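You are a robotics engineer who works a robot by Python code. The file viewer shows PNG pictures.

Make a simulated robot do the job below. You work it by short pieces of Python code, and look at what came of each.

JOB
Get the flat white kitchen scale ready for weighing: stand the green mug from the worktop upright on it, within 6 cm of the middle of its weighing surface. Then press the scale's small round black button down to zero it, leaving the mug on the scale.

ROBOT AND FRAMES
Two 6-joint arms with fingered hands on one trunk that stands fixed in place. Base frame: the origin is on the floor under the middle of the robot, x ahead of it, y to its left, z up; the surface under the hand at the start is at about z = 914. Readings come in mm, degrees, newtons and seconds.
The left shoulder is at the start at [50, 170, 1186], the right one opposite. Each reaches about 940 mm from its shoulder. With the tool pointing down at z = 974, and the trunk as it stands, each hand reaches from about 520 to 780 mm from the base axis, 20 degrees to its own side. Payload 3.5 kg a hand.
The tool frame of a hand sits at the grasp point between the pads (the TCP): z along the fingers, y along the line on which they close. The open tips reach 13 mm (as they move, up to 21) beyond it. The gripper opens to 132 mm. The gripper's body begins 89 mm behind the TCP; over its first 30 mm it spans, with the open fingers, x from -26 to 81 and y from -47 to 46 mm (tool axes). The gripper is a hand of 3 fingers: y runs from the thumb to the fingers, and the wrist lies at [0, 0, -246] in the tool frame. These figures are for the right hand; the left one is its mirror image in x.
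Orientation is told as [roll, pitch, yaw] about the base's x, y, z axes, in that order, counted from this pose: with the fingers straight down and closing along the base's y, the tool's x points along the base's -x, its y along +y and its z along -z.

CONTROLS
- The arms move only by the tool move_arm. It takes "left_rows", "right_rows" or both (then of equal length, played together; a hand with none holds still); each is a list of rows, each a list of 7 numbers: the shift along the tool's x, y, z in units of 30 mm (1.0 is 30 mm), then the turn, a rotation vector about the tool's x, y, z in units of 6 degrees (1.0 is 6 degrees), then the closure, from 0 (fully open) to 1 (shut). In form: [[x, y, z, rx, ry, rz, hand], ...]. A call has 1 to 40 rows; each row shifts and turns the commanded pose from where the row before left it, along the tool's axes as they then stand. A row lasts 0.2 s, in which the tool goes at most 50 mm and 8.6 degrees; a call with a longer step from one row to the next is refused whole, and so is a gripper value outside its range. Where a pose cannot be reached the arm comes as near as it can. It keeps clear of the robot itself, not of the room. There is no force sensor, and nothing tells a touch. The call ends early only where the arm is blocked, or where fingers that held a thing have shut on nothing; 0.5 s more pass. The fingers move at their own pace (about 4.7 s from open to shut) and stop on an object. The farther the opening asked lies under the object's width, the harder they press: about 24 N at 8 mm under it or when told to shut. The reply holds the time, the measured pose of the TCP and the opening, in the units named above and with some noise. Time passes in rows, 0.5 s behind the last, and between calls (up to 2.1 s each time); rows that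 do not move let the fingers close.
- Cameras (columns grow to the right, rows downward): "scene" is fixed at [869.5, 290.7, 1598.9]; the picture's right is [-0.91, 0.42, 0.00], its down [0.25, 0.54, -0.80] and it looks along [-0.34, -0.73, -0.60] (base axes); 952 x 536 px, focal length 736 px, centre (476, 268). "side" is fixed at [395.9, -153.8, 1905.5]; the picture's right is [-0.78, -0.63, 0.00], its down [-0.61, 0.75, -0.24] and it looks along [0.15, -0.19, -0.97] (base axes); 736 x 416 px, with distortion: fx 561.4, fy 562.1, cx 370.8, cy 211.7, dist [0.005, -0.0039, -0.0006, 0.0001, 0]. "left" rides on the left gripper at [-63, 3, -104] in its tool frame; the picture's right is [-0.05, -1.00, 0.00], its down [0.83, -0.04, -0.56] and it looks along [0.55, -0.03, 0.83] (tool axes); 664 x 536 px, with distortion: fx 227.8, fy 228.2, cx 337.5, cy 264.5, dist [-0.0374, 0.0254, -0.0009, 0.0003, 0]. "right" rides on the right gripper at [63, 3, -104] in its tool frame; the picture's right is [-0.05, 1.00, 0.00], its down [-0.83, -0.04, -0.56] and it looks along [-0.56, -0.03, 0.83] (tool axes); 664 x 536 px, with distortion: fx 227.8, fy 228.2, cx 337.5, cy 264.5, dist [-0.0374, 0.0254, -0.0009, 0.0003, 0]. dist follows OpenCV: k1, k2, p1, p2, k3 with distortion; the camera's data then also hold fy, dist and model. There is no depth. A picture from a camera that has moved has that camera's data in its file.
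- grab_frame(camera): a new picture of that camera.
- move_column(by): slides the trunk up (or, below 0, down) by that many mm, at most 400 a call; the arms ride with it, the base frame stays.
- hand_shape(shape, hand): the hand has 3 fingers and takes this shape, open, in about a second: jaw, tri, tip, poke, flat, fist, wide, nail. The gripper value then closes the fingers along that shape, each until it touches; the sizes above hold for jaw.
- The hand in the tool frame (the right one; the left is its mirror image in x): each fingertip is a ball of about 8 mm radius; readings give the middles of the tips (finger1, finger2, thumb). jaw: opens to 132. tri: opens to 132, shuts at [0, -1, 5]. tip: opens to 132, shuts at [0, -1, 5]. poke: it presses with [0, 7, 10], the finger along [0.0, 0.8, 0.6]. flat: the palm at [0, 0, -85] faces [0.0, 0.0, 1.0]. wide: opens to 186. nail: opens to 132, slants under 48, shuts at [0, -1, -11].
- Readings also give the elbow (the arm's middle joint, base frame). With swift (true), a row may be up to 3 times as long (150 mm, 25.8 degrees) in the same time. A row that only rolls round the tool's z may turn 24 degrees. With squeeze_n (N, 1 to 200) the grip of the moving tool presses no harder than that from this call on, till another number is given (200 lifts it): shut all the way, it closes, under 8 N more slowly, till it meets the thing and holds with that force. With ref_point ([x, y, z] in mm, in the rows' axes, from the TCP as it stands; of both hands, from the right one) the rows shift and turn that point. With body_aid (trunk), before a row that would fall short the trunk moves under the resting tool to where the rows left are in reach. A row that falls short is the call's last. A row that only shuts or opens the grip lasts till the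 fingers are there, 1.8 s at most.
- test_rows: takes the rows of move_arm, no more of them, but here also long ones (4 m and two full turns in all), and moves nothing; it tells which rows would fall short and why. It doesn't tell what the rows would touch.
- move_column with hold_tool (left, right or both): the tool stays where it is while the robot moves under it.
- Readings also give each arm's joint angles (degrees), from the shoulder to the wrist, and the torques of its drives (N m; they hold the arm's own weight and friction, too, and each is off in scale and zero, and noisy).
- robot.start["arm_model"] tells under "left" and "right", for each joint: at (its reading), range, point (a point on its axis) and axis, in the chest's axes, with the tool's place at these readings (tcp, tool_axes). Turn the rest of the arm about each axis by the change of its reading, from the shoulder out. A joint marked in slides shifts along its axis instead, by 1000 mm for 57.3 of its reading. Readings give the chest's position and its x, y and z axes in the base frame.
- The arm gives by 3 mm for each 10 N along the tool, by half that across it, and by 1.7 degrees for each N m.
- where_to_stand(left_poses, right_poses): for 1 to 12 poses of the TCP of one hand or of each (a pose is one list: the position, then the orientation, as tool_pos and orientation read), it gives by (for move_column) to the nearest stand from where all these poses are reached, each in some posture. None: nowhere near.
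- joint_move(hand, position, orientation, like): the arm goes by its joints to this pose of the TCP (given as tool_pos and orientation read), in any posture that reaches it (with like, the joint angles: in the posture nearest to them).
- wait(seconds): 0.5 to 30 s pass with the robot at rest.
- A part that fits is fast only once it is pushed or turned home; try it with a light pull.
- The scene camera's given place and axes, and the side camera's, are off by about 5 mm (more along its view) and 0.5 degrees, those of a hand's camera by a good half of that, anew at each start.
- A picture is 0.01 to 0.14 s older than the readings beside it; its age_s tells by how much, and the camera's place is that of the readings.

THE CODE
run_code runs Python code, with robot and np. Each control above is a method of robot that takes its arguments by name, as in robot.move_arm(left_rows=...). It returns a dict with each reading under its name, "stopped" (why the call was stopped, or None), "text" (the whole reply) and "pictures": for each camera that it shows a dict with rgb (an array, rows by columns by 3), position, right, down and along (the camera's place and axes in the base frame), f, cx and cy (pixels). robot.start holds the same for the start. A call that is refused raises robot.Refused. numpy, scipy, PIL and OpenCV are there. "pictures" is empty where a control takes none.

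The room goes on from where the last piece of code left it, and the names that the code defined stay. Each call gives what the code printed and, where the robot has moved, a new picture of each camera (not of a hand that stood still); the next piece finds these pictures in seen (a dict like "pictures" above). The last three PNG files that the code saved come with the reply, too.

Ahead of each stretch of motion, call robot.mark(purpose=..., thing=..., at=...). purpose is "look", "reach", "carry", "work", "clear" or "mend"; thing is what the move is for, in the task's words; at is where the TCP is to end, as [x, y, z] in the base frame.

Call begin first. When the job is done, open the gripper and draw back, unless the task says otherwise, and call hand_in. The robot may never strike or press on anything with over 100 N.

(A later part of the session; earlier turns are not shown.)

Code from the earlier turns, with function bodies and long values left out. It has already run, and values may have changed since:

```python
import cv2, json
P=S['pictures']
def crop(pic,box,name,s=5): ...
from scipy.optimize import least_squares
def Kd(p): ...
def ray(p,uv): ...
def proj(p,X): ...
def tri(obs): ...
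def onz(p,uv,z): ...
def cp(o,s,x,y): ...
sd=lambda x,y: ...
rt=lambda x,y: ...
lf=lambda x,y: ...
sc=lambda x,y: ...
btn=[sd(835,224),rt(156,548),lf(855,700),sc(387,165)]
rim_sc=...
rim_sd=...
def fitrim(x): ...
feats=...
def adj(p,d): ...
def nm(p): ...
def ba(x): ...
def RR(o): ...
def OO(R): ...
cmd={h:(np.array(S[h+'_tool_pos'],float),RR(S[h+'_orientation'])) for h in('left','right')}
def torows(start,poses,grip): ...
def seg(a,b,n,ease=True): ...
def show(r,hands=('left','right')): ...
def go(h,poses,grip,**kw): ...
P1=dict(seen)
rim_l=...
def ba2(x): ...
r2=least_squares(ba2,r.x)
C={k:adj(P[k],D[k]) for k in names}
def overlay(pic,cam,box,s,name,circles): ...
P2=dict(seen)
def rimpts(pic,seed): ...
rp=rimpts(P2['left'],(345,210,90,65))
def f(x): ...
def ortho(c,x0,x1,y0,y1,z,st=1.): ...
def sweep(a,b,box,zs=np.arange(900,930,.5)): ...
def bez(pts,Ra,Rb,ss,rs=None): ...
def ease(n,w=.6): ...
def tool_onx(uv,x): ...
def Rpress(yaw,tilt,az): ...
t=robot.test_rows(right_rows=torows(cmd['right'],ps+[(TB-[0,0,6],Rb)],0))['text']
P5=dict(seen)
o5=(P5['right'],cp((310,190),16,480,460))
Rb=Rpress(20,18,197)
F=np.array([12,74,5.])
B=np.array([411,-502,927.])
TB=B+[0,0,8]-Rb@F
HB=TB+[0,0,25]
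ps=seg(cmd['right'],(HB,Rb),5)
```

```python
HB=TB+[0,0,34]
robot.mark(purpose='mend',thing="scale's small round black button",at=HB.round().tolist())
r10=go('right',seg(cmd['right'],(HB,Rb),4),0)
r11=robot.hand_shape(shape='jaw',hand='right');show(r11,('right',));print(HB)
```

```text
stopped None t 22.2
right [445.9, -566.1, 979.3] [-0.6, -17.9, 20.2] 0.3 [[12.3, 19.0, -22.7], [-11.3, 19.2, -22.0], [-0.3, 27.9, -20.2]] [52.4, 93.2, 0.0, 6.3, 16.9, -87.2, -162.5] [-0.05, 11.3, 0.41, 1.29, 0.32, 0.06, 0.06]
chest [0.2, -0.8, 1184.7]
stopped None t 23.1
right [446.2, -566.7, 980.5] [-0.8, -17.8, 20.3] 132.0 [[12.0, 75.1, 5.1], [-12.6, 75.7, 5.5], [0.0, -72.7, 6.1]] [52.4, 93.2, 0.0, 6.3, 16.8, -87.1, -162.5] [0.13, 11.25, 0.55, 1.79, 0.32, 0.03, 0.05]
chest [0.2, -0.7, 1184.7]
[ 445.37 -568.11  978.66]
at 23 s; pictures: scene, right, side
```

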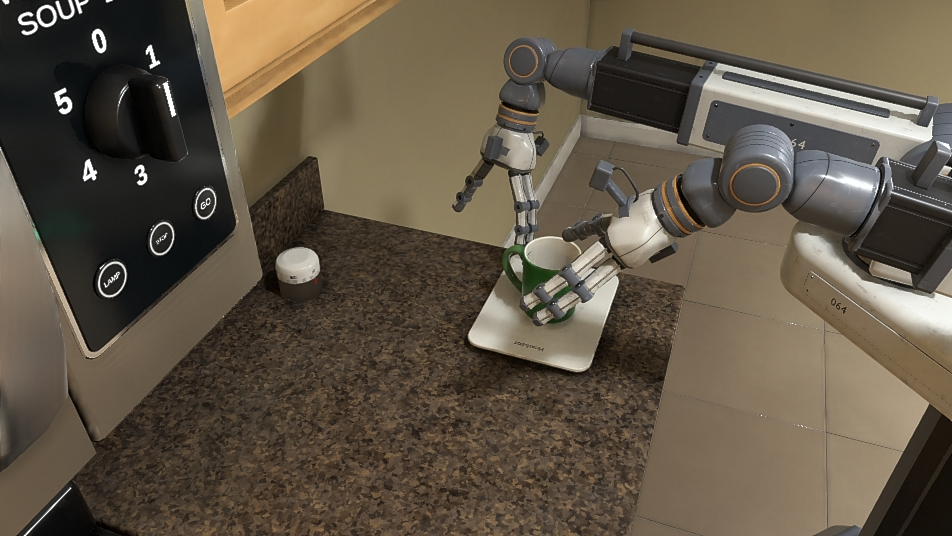

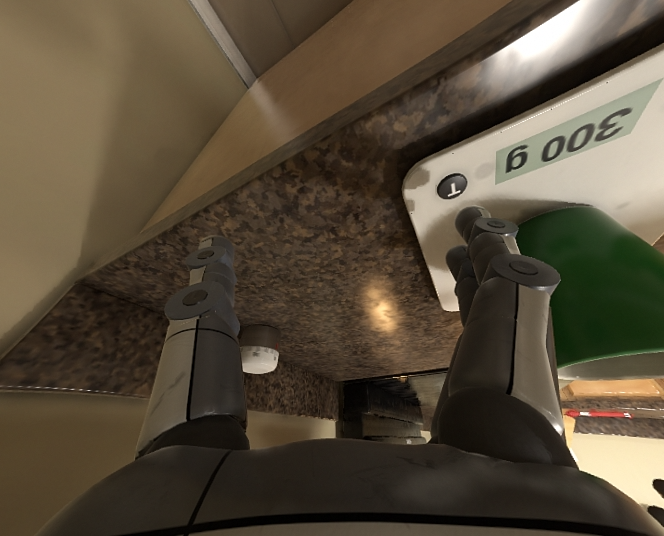

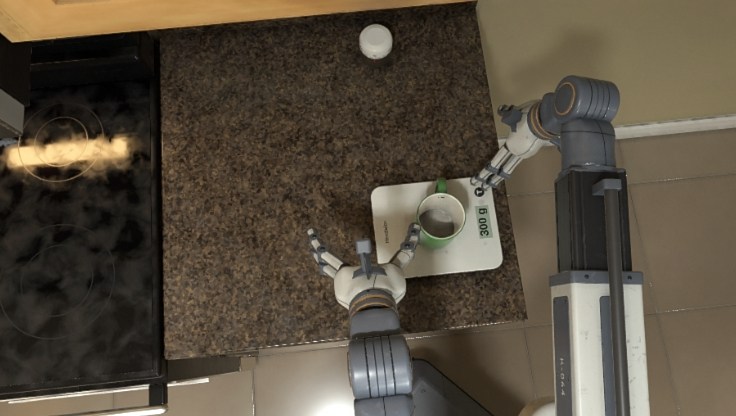

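```python
P6=dict(seen)
tips=np.array(r11['right_tool_pos'])+np.array([[12,74,5],[-12,74,5],[0,-75,4]])@RR(r11['right_orientation']).T;print(tips)
def marks(pic,cam,box,s,name,pts):
    crop(pic,box,name,s);im=cv2.imread(name)
    for u in proj(cam,pts): cv2.circle(im,(int((u[0]+.5-box[0])*s),int((u[1]+.5-box[1])*s)),3,(0,0,255),-1)
    cv2.imwrite(name,im)
marks(P6['right'],P6['right'],(420,70,664,260),5,'a.png',tips)
marks(P6['side'],C['side'],(455,150,520,215),14,'b.png',tips)
marks(P6['scene'],C['scene'],(440,170,560,270),8,'c.png',tips)
```

```text
[[ 411.57 -500.69  971.09]
 [ 433.   -492.76  978.42]
 [ 473.08 -636.77  977.69]]
at 23 s; pictures: a.png, b.png, c.png
```

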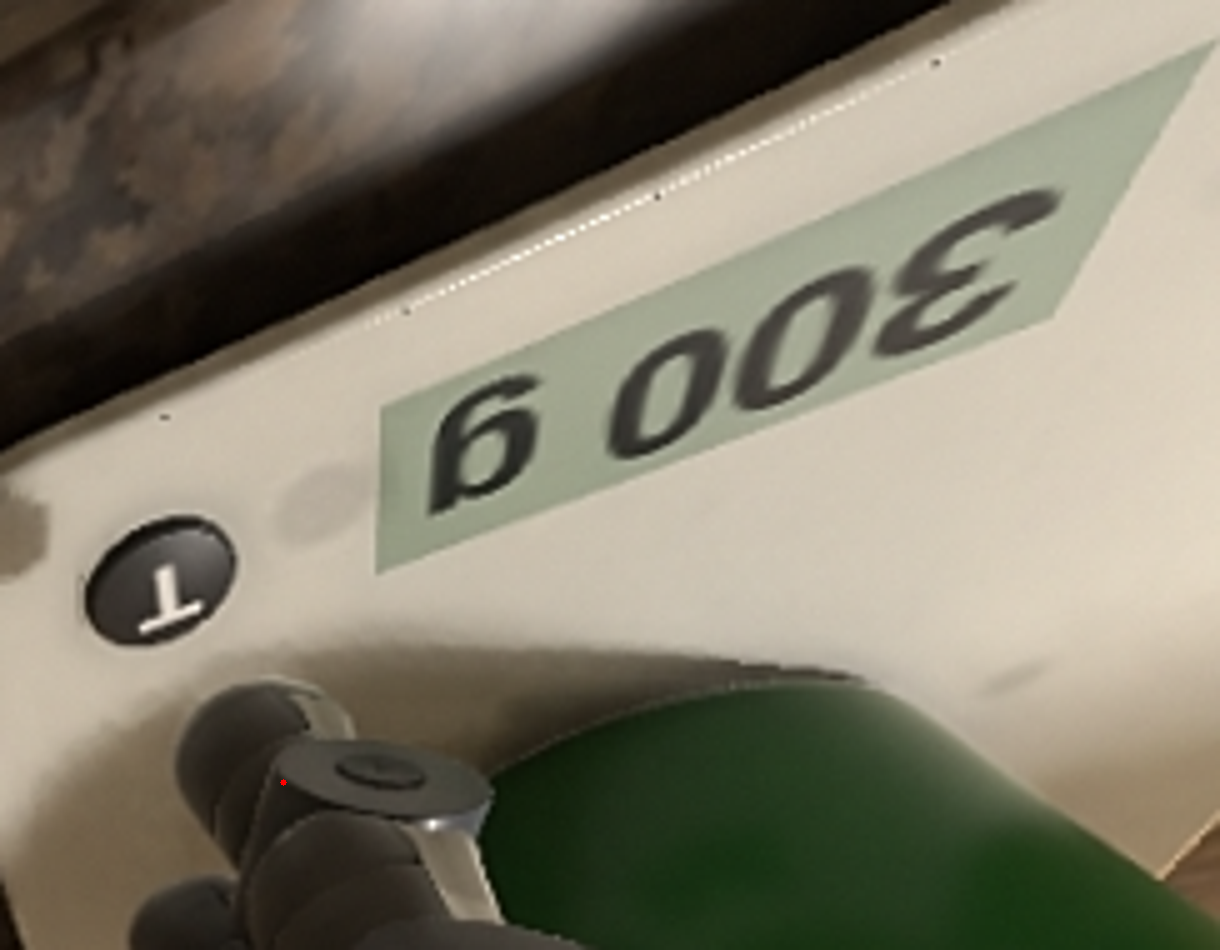

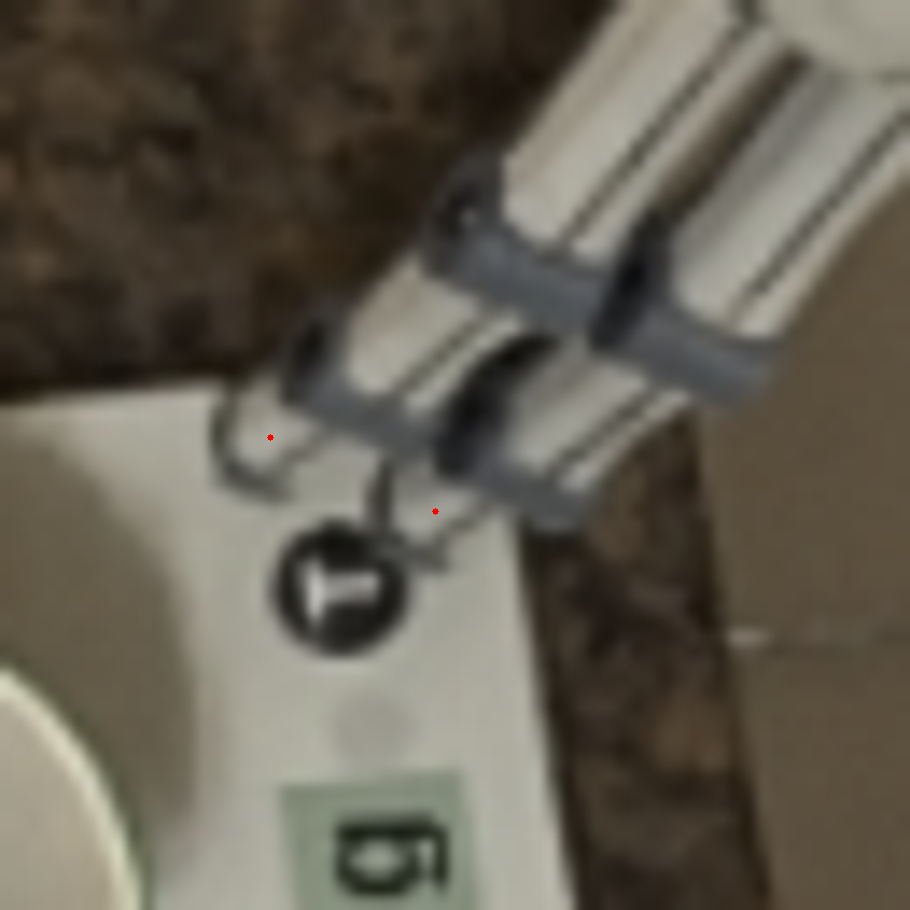

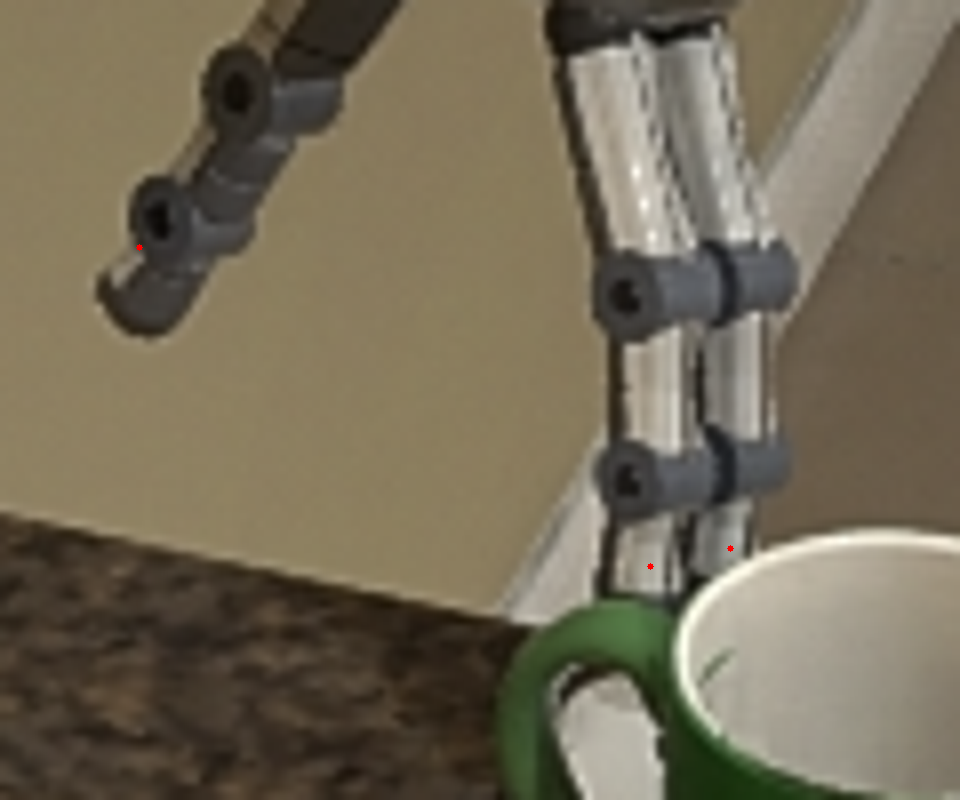

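```python
c6=lambda x,y:cp((420,70),5,x,y); c5=lambda x,y:cp((355,145),9,x,y)
ob5=dict(btn=o5[1],d1=c5(192,655),d2=c5(111,418),d3=c5(920,366),d4=c5(917,83))
ob6=dict(btn=c6(163,586),d1=c6(376,575),d2=c6(381,408),d3=c6(1055,317),d4=c6(1217,40),spot=c6(1013,677))
for k in ob5: print(k,tri([(P5['right'],ob5[k]),(P6['right'],ob6[k])]))
def mount(p,d,e):
    M=np.c_[p['right'],p['down'],p['along']]
    return adj(p,np.r_[M@d[:3]+e[:3],M@d[3:]+e[3:]])
fk=list(feats)
R6=RR(r11['right_orientation']);t6=np.array(r11['right_tool_pos'])
tl=np.array([[12,74,5],[-12,74,5],[0,-72,6.]])
def ba3(x):
    res=[];m=x[:24].reshape(4,6);e=x[24:60].reshape(6,6);mg=x[60:64];z=x[64];xy=x[65:].reshape(-1,2)
    for i in range(4):
        s=1 if i<2 else .55;res+=list(m[i,:3]/(4*s))+list(m[i,3:]/(.35*s))
    for i in range(6): res+=list(e[i,:3]/.7)+list(e[i,3:]/.12)
    Cc=dict(scene=adj(P['scene'],m[0]),side=adj(P['side'],m[1]),left=mount(P['left'],m[2],e[0]),right=mount(P['right'],m[3],e[1]))
    k5=mount(P5['right'],m[3],e[2]);k6=mount(P6['right'],m[3],e[3]);l1=mount(P1['left'],m[2],e[4]);l2=mount(P2['left'],m[2],e[5])
    for j,n in enumerate(fk):
        X=np.r_[xy[j],z+(1.5 if n=='btn' else 0)]
        for p,uv in feats[n]: res+=list((proj(Cc[nm(p)],X)[0]-uv)/.5)
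        if n in ob5: res+=list((proj(k5,X)[0]-ob5[n])/.6)
        if n in ob6: res+=list((proj(k6,X)[0]-ob6[n])/.8)
    tp=t6+tl@R6.T
    res+=list((proj(k6,tp[0])[0]-c6(255,757))/2.5)
    res+=list((proj(Cc['side'],tp[0])[0]-cp((455,150),14,418,520))/.8)+list((proj(Cc['side'],tp[1])[0]-cp((455,150),14,258,445))/.8)
    res+=list((proj(Cc['scene'],tp[2])[0]-cp((440,170),8,142,298))/2)
    for p,pts in ((Cc['scene'],[cp((190,380),6,*q) for q in rim_sc]),(Cc['side'],[cp((160,80),8,*q) for q in rim_sd]),(l1,[cp((270,120),7,*q) for q in rim_l]),(l2,rp[::3])):
        for uv in pts:
            X=onz(p,tuple(uv),mg[2]);res.append((np.hypot(*(X[:2]-mg[:2]))-mg[3])/1.)
    return res
r3b=least_squares(ba3,np.r_[np.zeros(60),r2.x[24:]]);x=r3b.x
sdv=np.sqrt(np.diag(np.linalg.inv(r3b.jac.T@r3b.jac)))
print(r3b.cost,x[:24].reshape(4,6),x[60:67],sdv[60:67])
```

```text
btn (array([ 412.9, -500.2,  932.9]), [0.1, 0.1])
d1 (array([ 404.4, -473.6,  930.9]), [0.1, 0.1])
d2 (array([ 387.5, -490.2,  930.7]), [0.0, 0.0])
d3 (array([ 361.6, -431.4,  930.8]), [0.1, 0.1])
d4 (array([ 345. , -447.1,  929.9]), [0.0, 0.0])
21.893483280592434 [[ 0.3   0.28  3.28  0.13  0.25  0.03]
 [-0.31 -2.95  0.67 -0.3   0.27 -0.05]
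 [ 2.8   1.5  -4.59 -0.03  0.15 -0.01]
 [ 1.01  2.03 -0.19 -0.19  0.18  0.21]] [ 842.82 -270.87 1005.63   39.09  934.19  413.64 -498.95] [1.26 1.46 1.56 0.23 1.13 0.75 0.85]
at 23 s; pictures: none, as the robot has not moved
```

```python
a=cmd['right'][0].copy();sh=np.array([1.7,1.0,0])
ps=[(a+sh*min(1,d/20)-[0,0,d],Rb) for d in(8,17,24,28,31,33.5)]
robot.mark(purpose='work',thing="scale's small round black button",at=ps[-1][0].round().tolist())
r12=go('right',ps,0)
print(ps[-1][0],np.array(r12['right_tool_pos'])+np.array(r12['right_fingertips'])@RR(r12['right_orientation']).T)
pk=r12['pictures'].get('right') or robot.grab_frame(camera='right')['pictures']['right']
crop(pk,(400,80,664,300),'a.png',4)
```

```text
stopped None t 25.0
right [446.5, -566.1, 948.1] [-0.4, -17.8, 20.0] 131.2 [[12.0, 75.1, 5.1], [-12.2, 73.6, 4.9], [-0.2, -76.3, 4.5]] [52.3, 89.8, 0.0, 6.3, 16.9, -83.9, -163.2] [-0.57, 8.97, 0.11, -1.46, 0.0, -0.08, -0.01]
chest [-0.0, -0.7, 1184.8]
[ 447.07 -567.11  945.16] [[ 411.71 -498.88  939.08]
 [ 433.81 -492.43  946.67]
 [ 473.92 -637.35  944.38]]
at 25 s; pictures: scene, right, side, a.png
```

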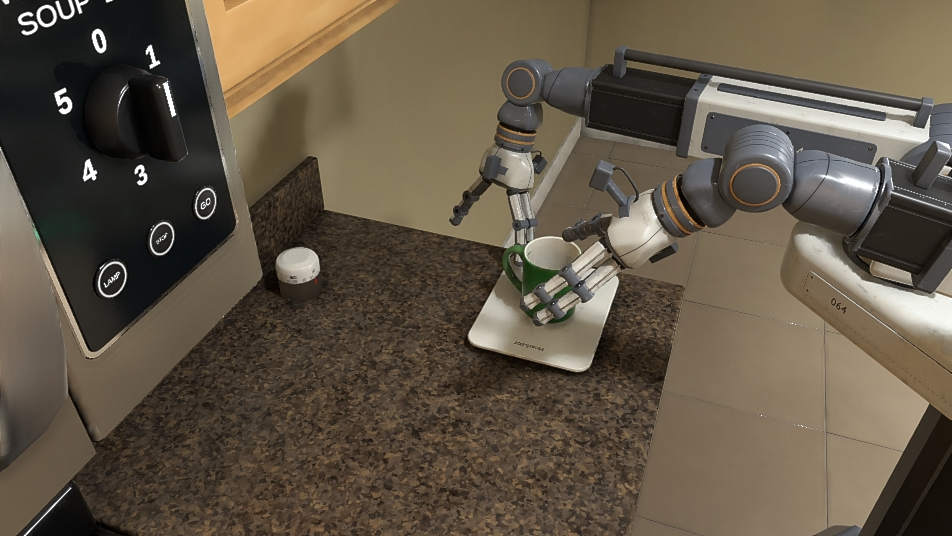

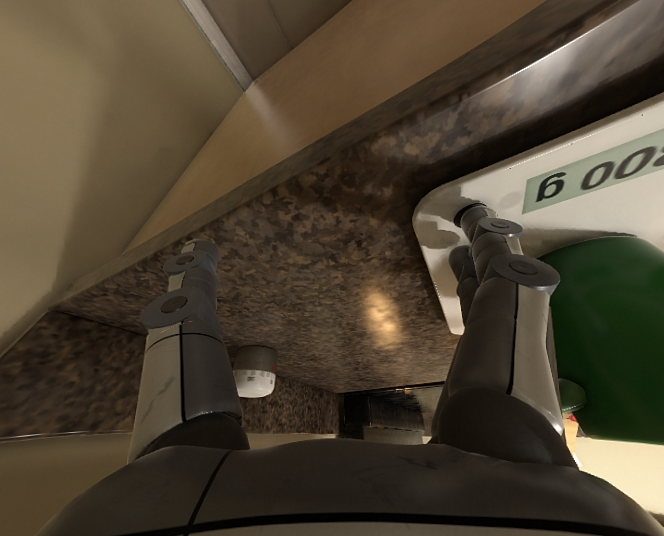

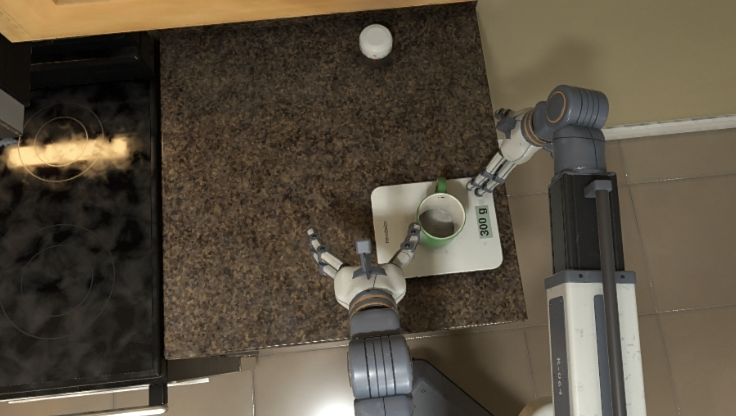

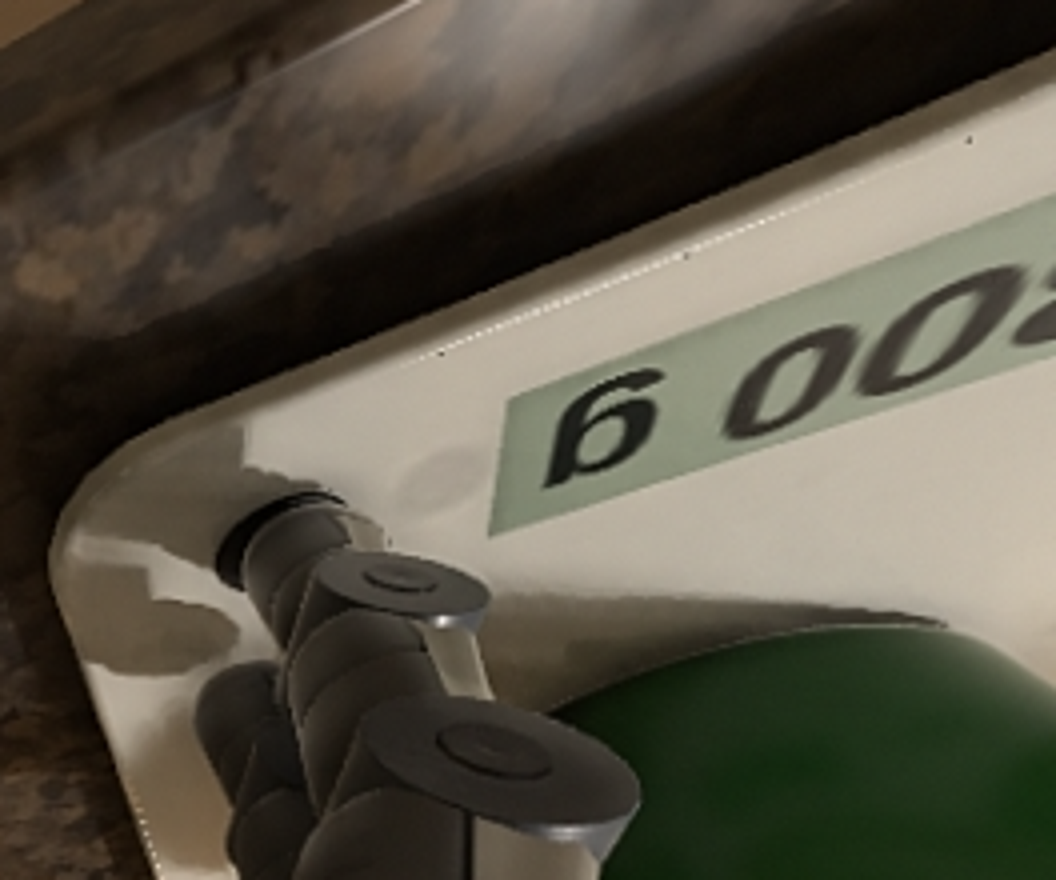

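```python
a=cmd['right'][0].copy()
ps=[(a+[0.2*d,-0.2*d,-d],Rb) for d in(1.5,3)]
robot.mark(purpose='work',thing="scale's small round black button",at=ps[-1][0].round().tolist())
r13=go('right',ps,0)
print(ps[-1][0],np.array(r13['right_tool_pos'])+np.array(r13['right_fingertips'])@RR(r13['right_orientation']).T)
pk=r13['pictures'].get('right') or robot.grab_frame(camera='right')['pictures']['right']
crop(pk,(400,80,664,300),'a.png',4)
```

```text
stopped None t 25.9
right [447.3, -566.4, 945.9] [-0.2, -17.8, 20.3] 131.2 [[12.1, 76.6, 3.7], [-12.2, 73.6, 4.9], [-0.2, -76.3, 4.5]] [52.2, 89.6, 0.0, 6.5, 16.9, -84.1, -163.4] [-0.25, 8.07, 0.72, -0.2, 0.09, 0.36, 0.01]
chest [-0.4, -0.8, 1184.5]
[ 447.67 -567.71  942.16] [[ 411.06 -498.15  938.42]
 [ 434.14 -492.81  944.72]
 [ 475.17 -637.46  941.93]]
at 26 s; pictures: scene, side, a.png
```

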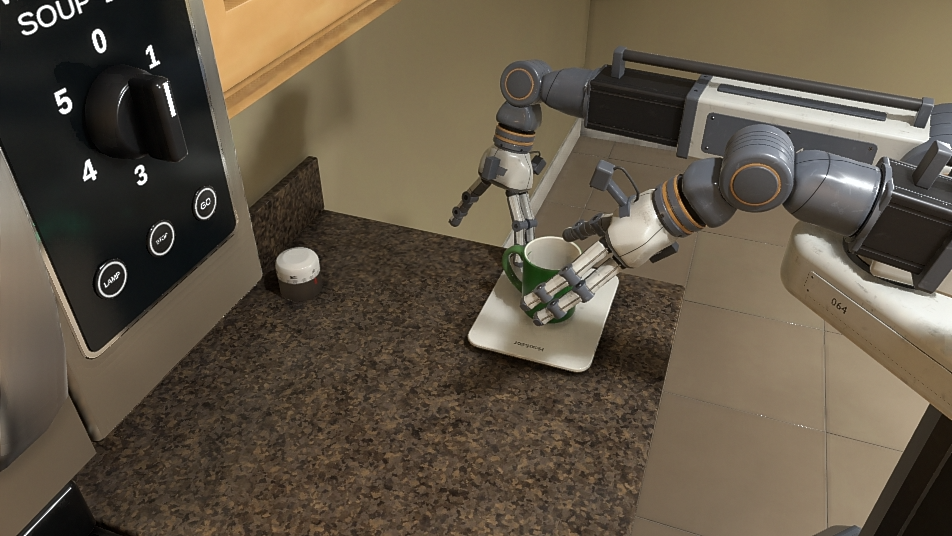

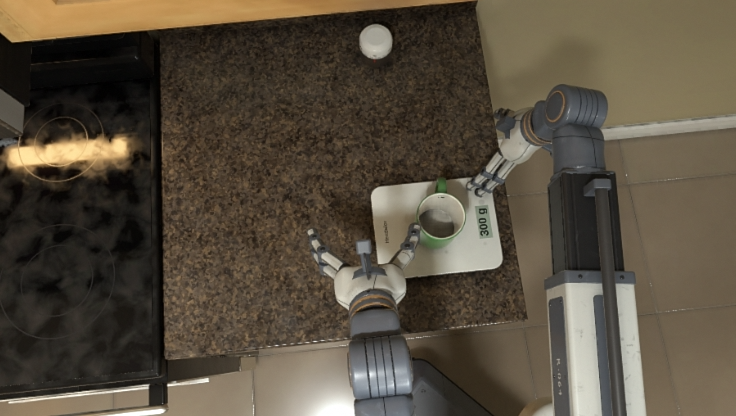

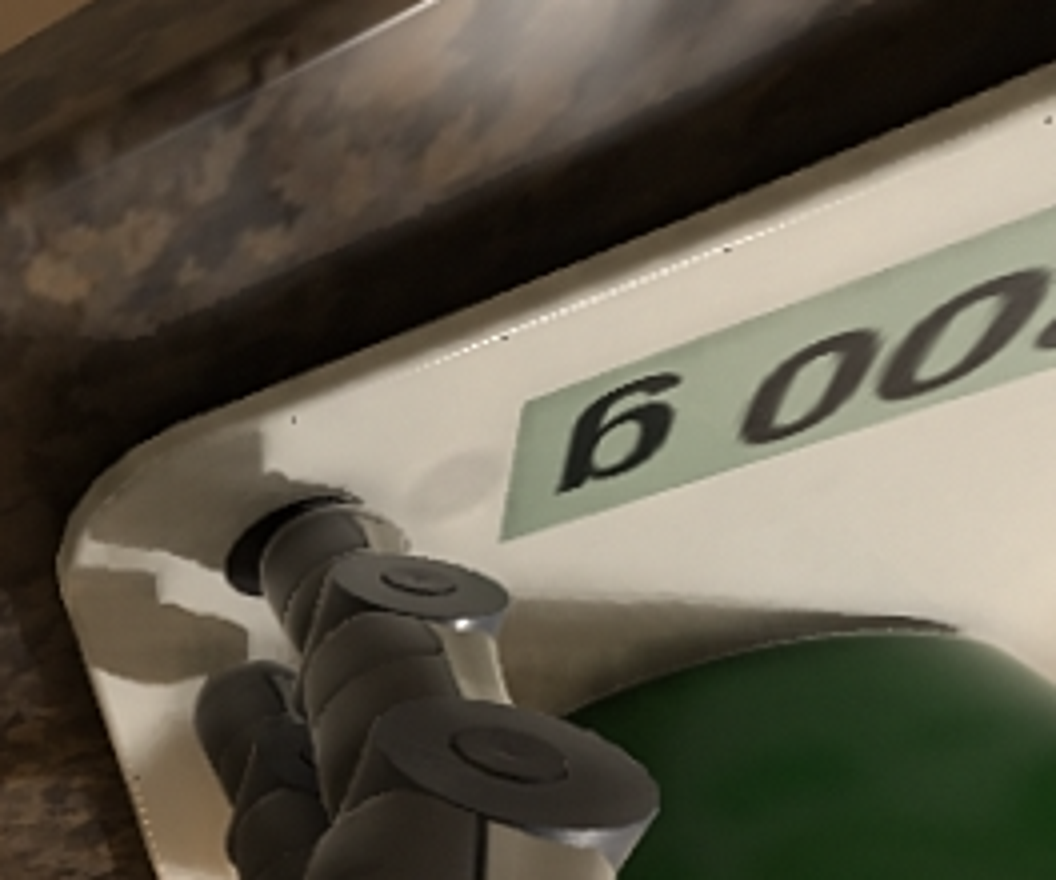

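```python
a=cmd['right'][0].copy()
ps=[(a+[0,0,d],Rb) for d in(6,17,30)]
robot.mark(purpose='clear',thing="scale's small round black button",at=ps[-1][0].round().tolist())
r14=go('right',ps,0)
```

```text
stopped None t 27.0
right [448.4, -567.0, 974.9] [-1.1, -18.0, 20.2] 131.1 [[12.1, 72.6, 5.8], [-12.2, 73.6, 4.9], [-0.2, -76.3, 4.5]] [52.0, 92.6, 0.0, 6.3, 16.7, -86.1, -162.3] [0.23, 11.97, 0.63, 0.86, 0.32, -0.03, 0.07]
chest [0.1, -1.1, 1184.4]
at 27 s; pictures: scene, right, side
```

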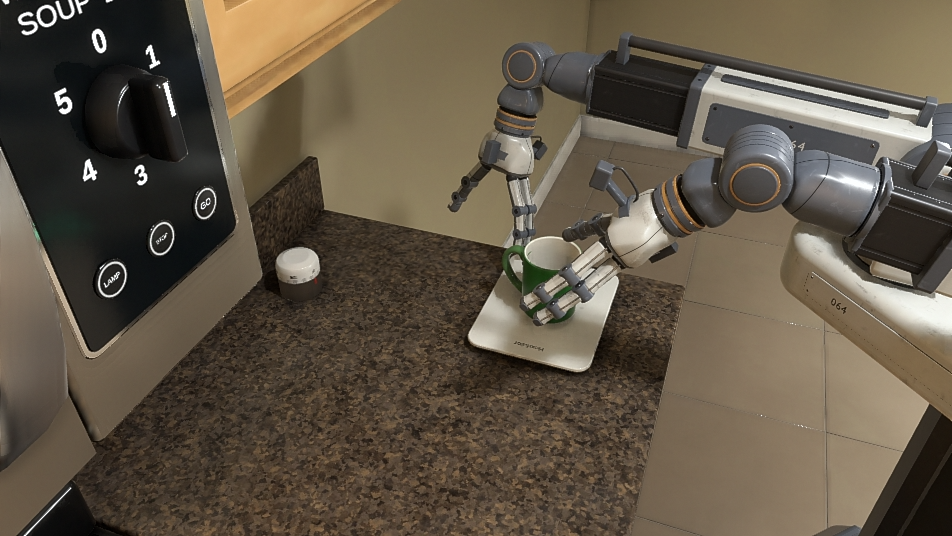

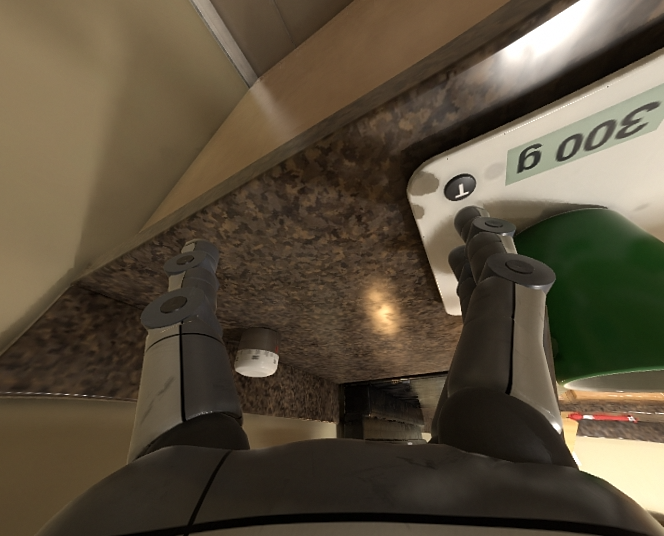

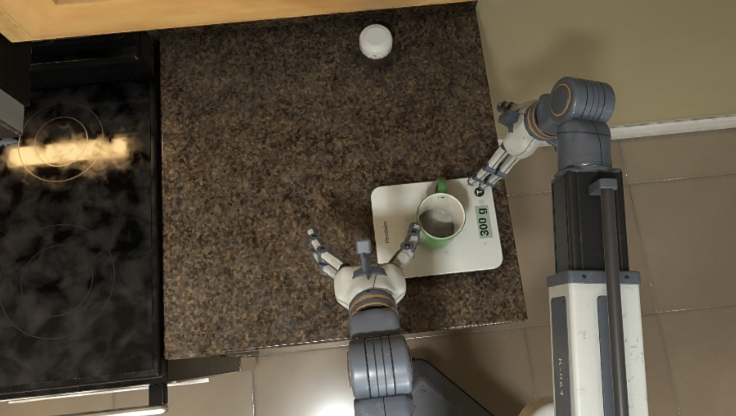

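```python
pk2=pk
r15=robot.wait(seconds=1.5);show(r15,('right',))
p7=robot.grab_frame(camera='right')['pictures']['right']
crop(p7,(400,80,664,300),'a.png',4)
crop(p7,(435,165,495,235),'b.png',14)
crop(pk2,(445,190,515,245),'c.png',14)
```

```text
stopped None t 28.5
right [448.4, -567.1, 974.9] [-1.1, -18.0, 20.2] 131.2 [[11.8, 73.6, 4.7], [-12.2, 73.6, 4.9], [0.2, -74.7, 5.2]] [52.0, 92.6, 0.0, 6.3, 16.7, -86.0, -162.4] [0.22, 11.29, 0.48, 1.44, 0.23, 0.07, 0.01]
chest [0.1, -1.1, 1184.4]
at 28 s; pictures: scene, side, a.png, b.png, c.png
```

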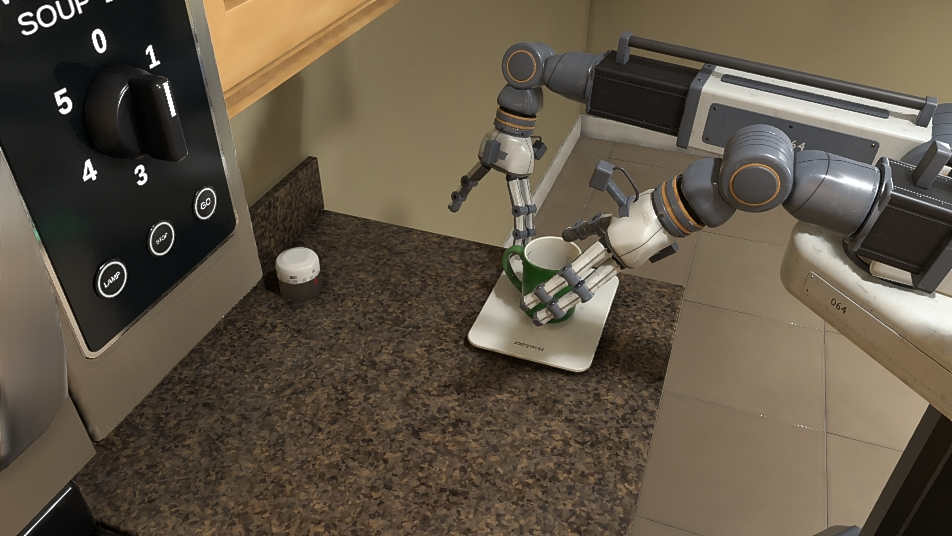

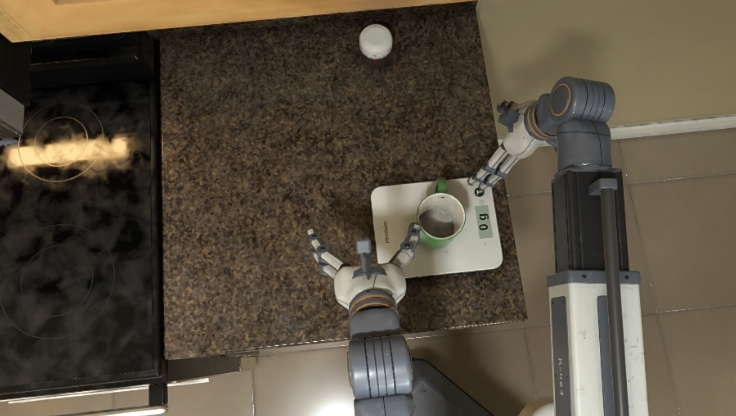

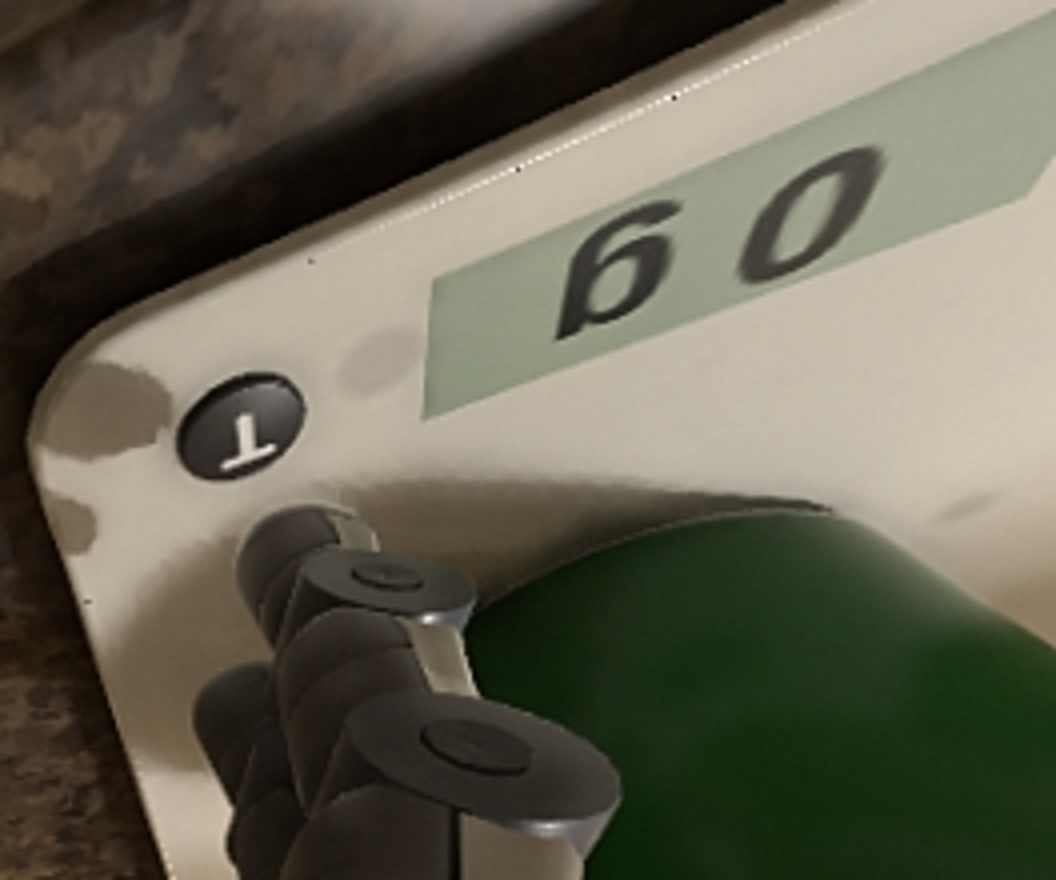

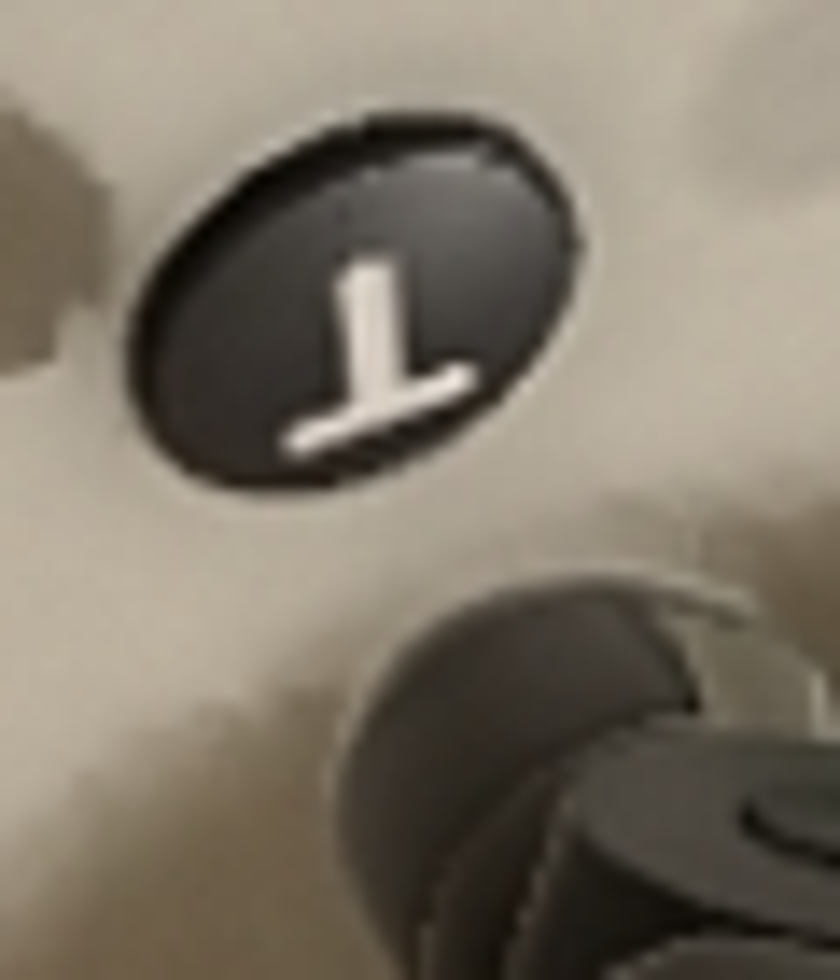

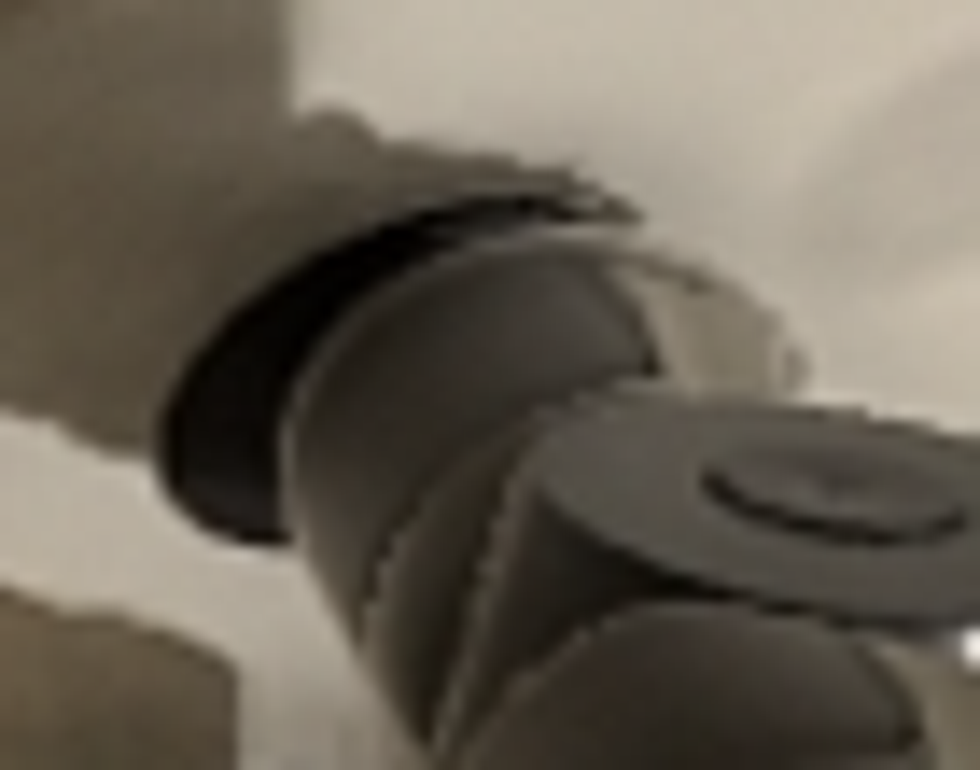

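```python
a=cmd['right'][0].copy();E2=np.array([395,-560,1085.])
ps=bez([a,a+[-10,0,60],E2],Rb,RR([0,-12,16]),ease(6))
robot.mark(purpose='clear',thing="scale's small round black button",at=E2.tolist())
r16=go('right',ps,0)
pf=robot.grab_frame(camera='side')['pictures']['side'];cs_=adj(P['side'],x[6:12])
mid=np.mean([onz(cs_,o[1],931) for o in [sd(72,190),sd(908,107),sd(1008,757),sd(140,845)]],0)
mc=onz(cs_,(440.8,215.2),1022);print(mid,mc,np.hypot(*(mid-mc)[:2]))
overlay(pf,cs_,(360,160,520,290),6,'a.png',[(*mc,39),(*mid,60)])
```

```text
stopped None t 30.1
right [395.1, -559.5, 1089.5] [0.0, -12.0, 16.0] 131.2 [[11.8, 73.6, 4.7], [-12.2, 73.6, 4.9], [-0.3, -75.1, 3.9]] [53.8, 106.4, 0.0, 5.7, 11.5, -101.9, -157.0] [0.58, 10.89, 0.31, 6.65, 0.18, -0.05, -0.04]
chest [-0.0, -1.1, 1184.4]
[ 435.76 -400.19  931.  ] [ 436.67 -397.52 1022.  ] 2.8193216488777053
at 30 s; pictures: scene, right, side, a.png
```

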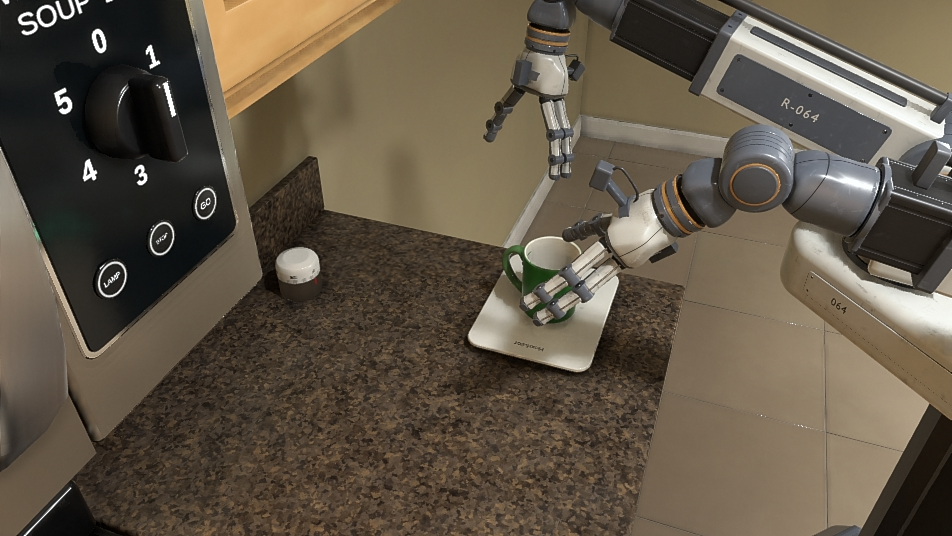

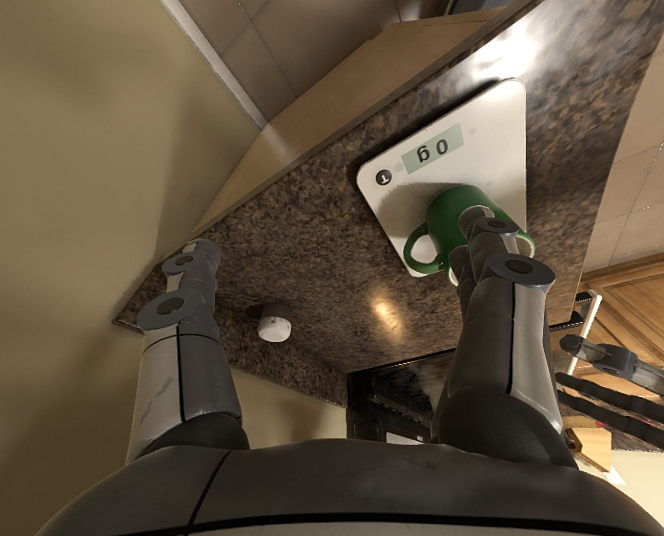

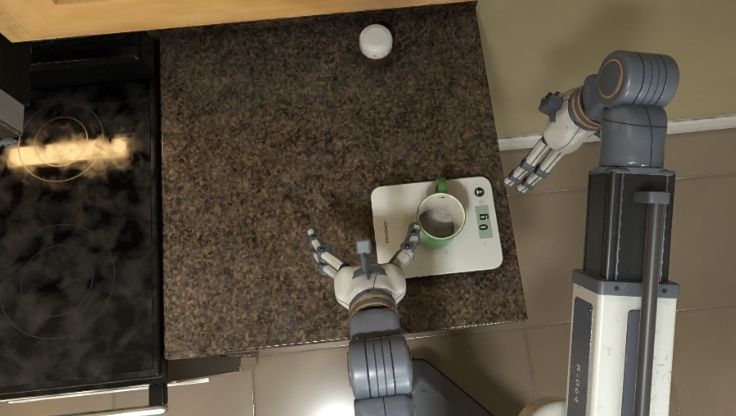

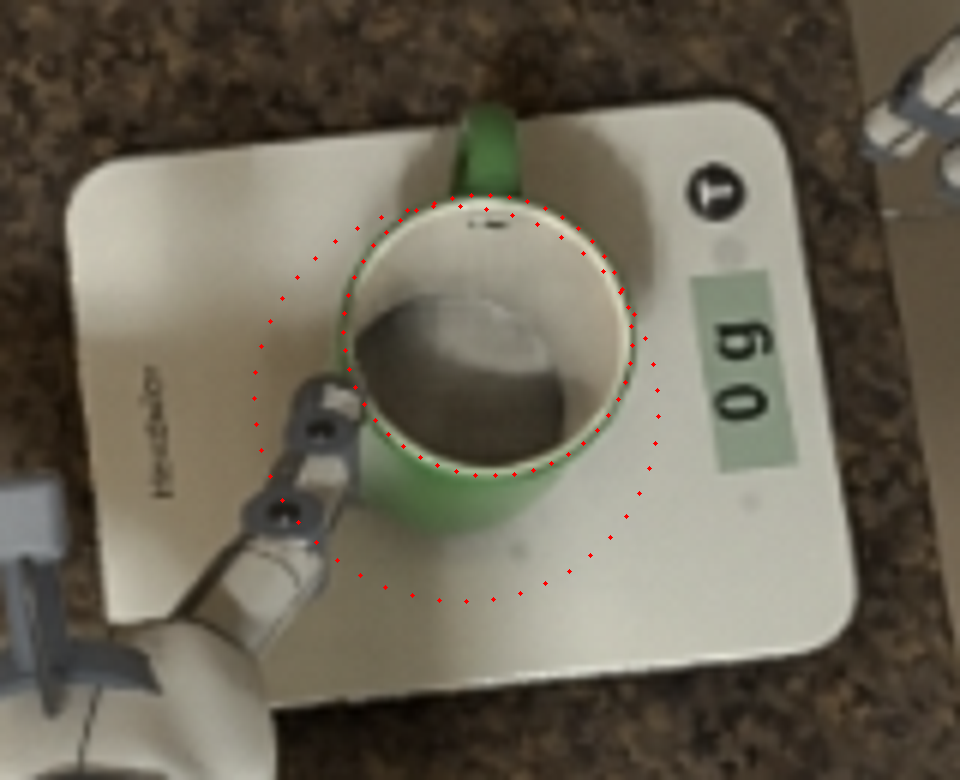

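Request:
hand_in()

```text
Handed in.
```

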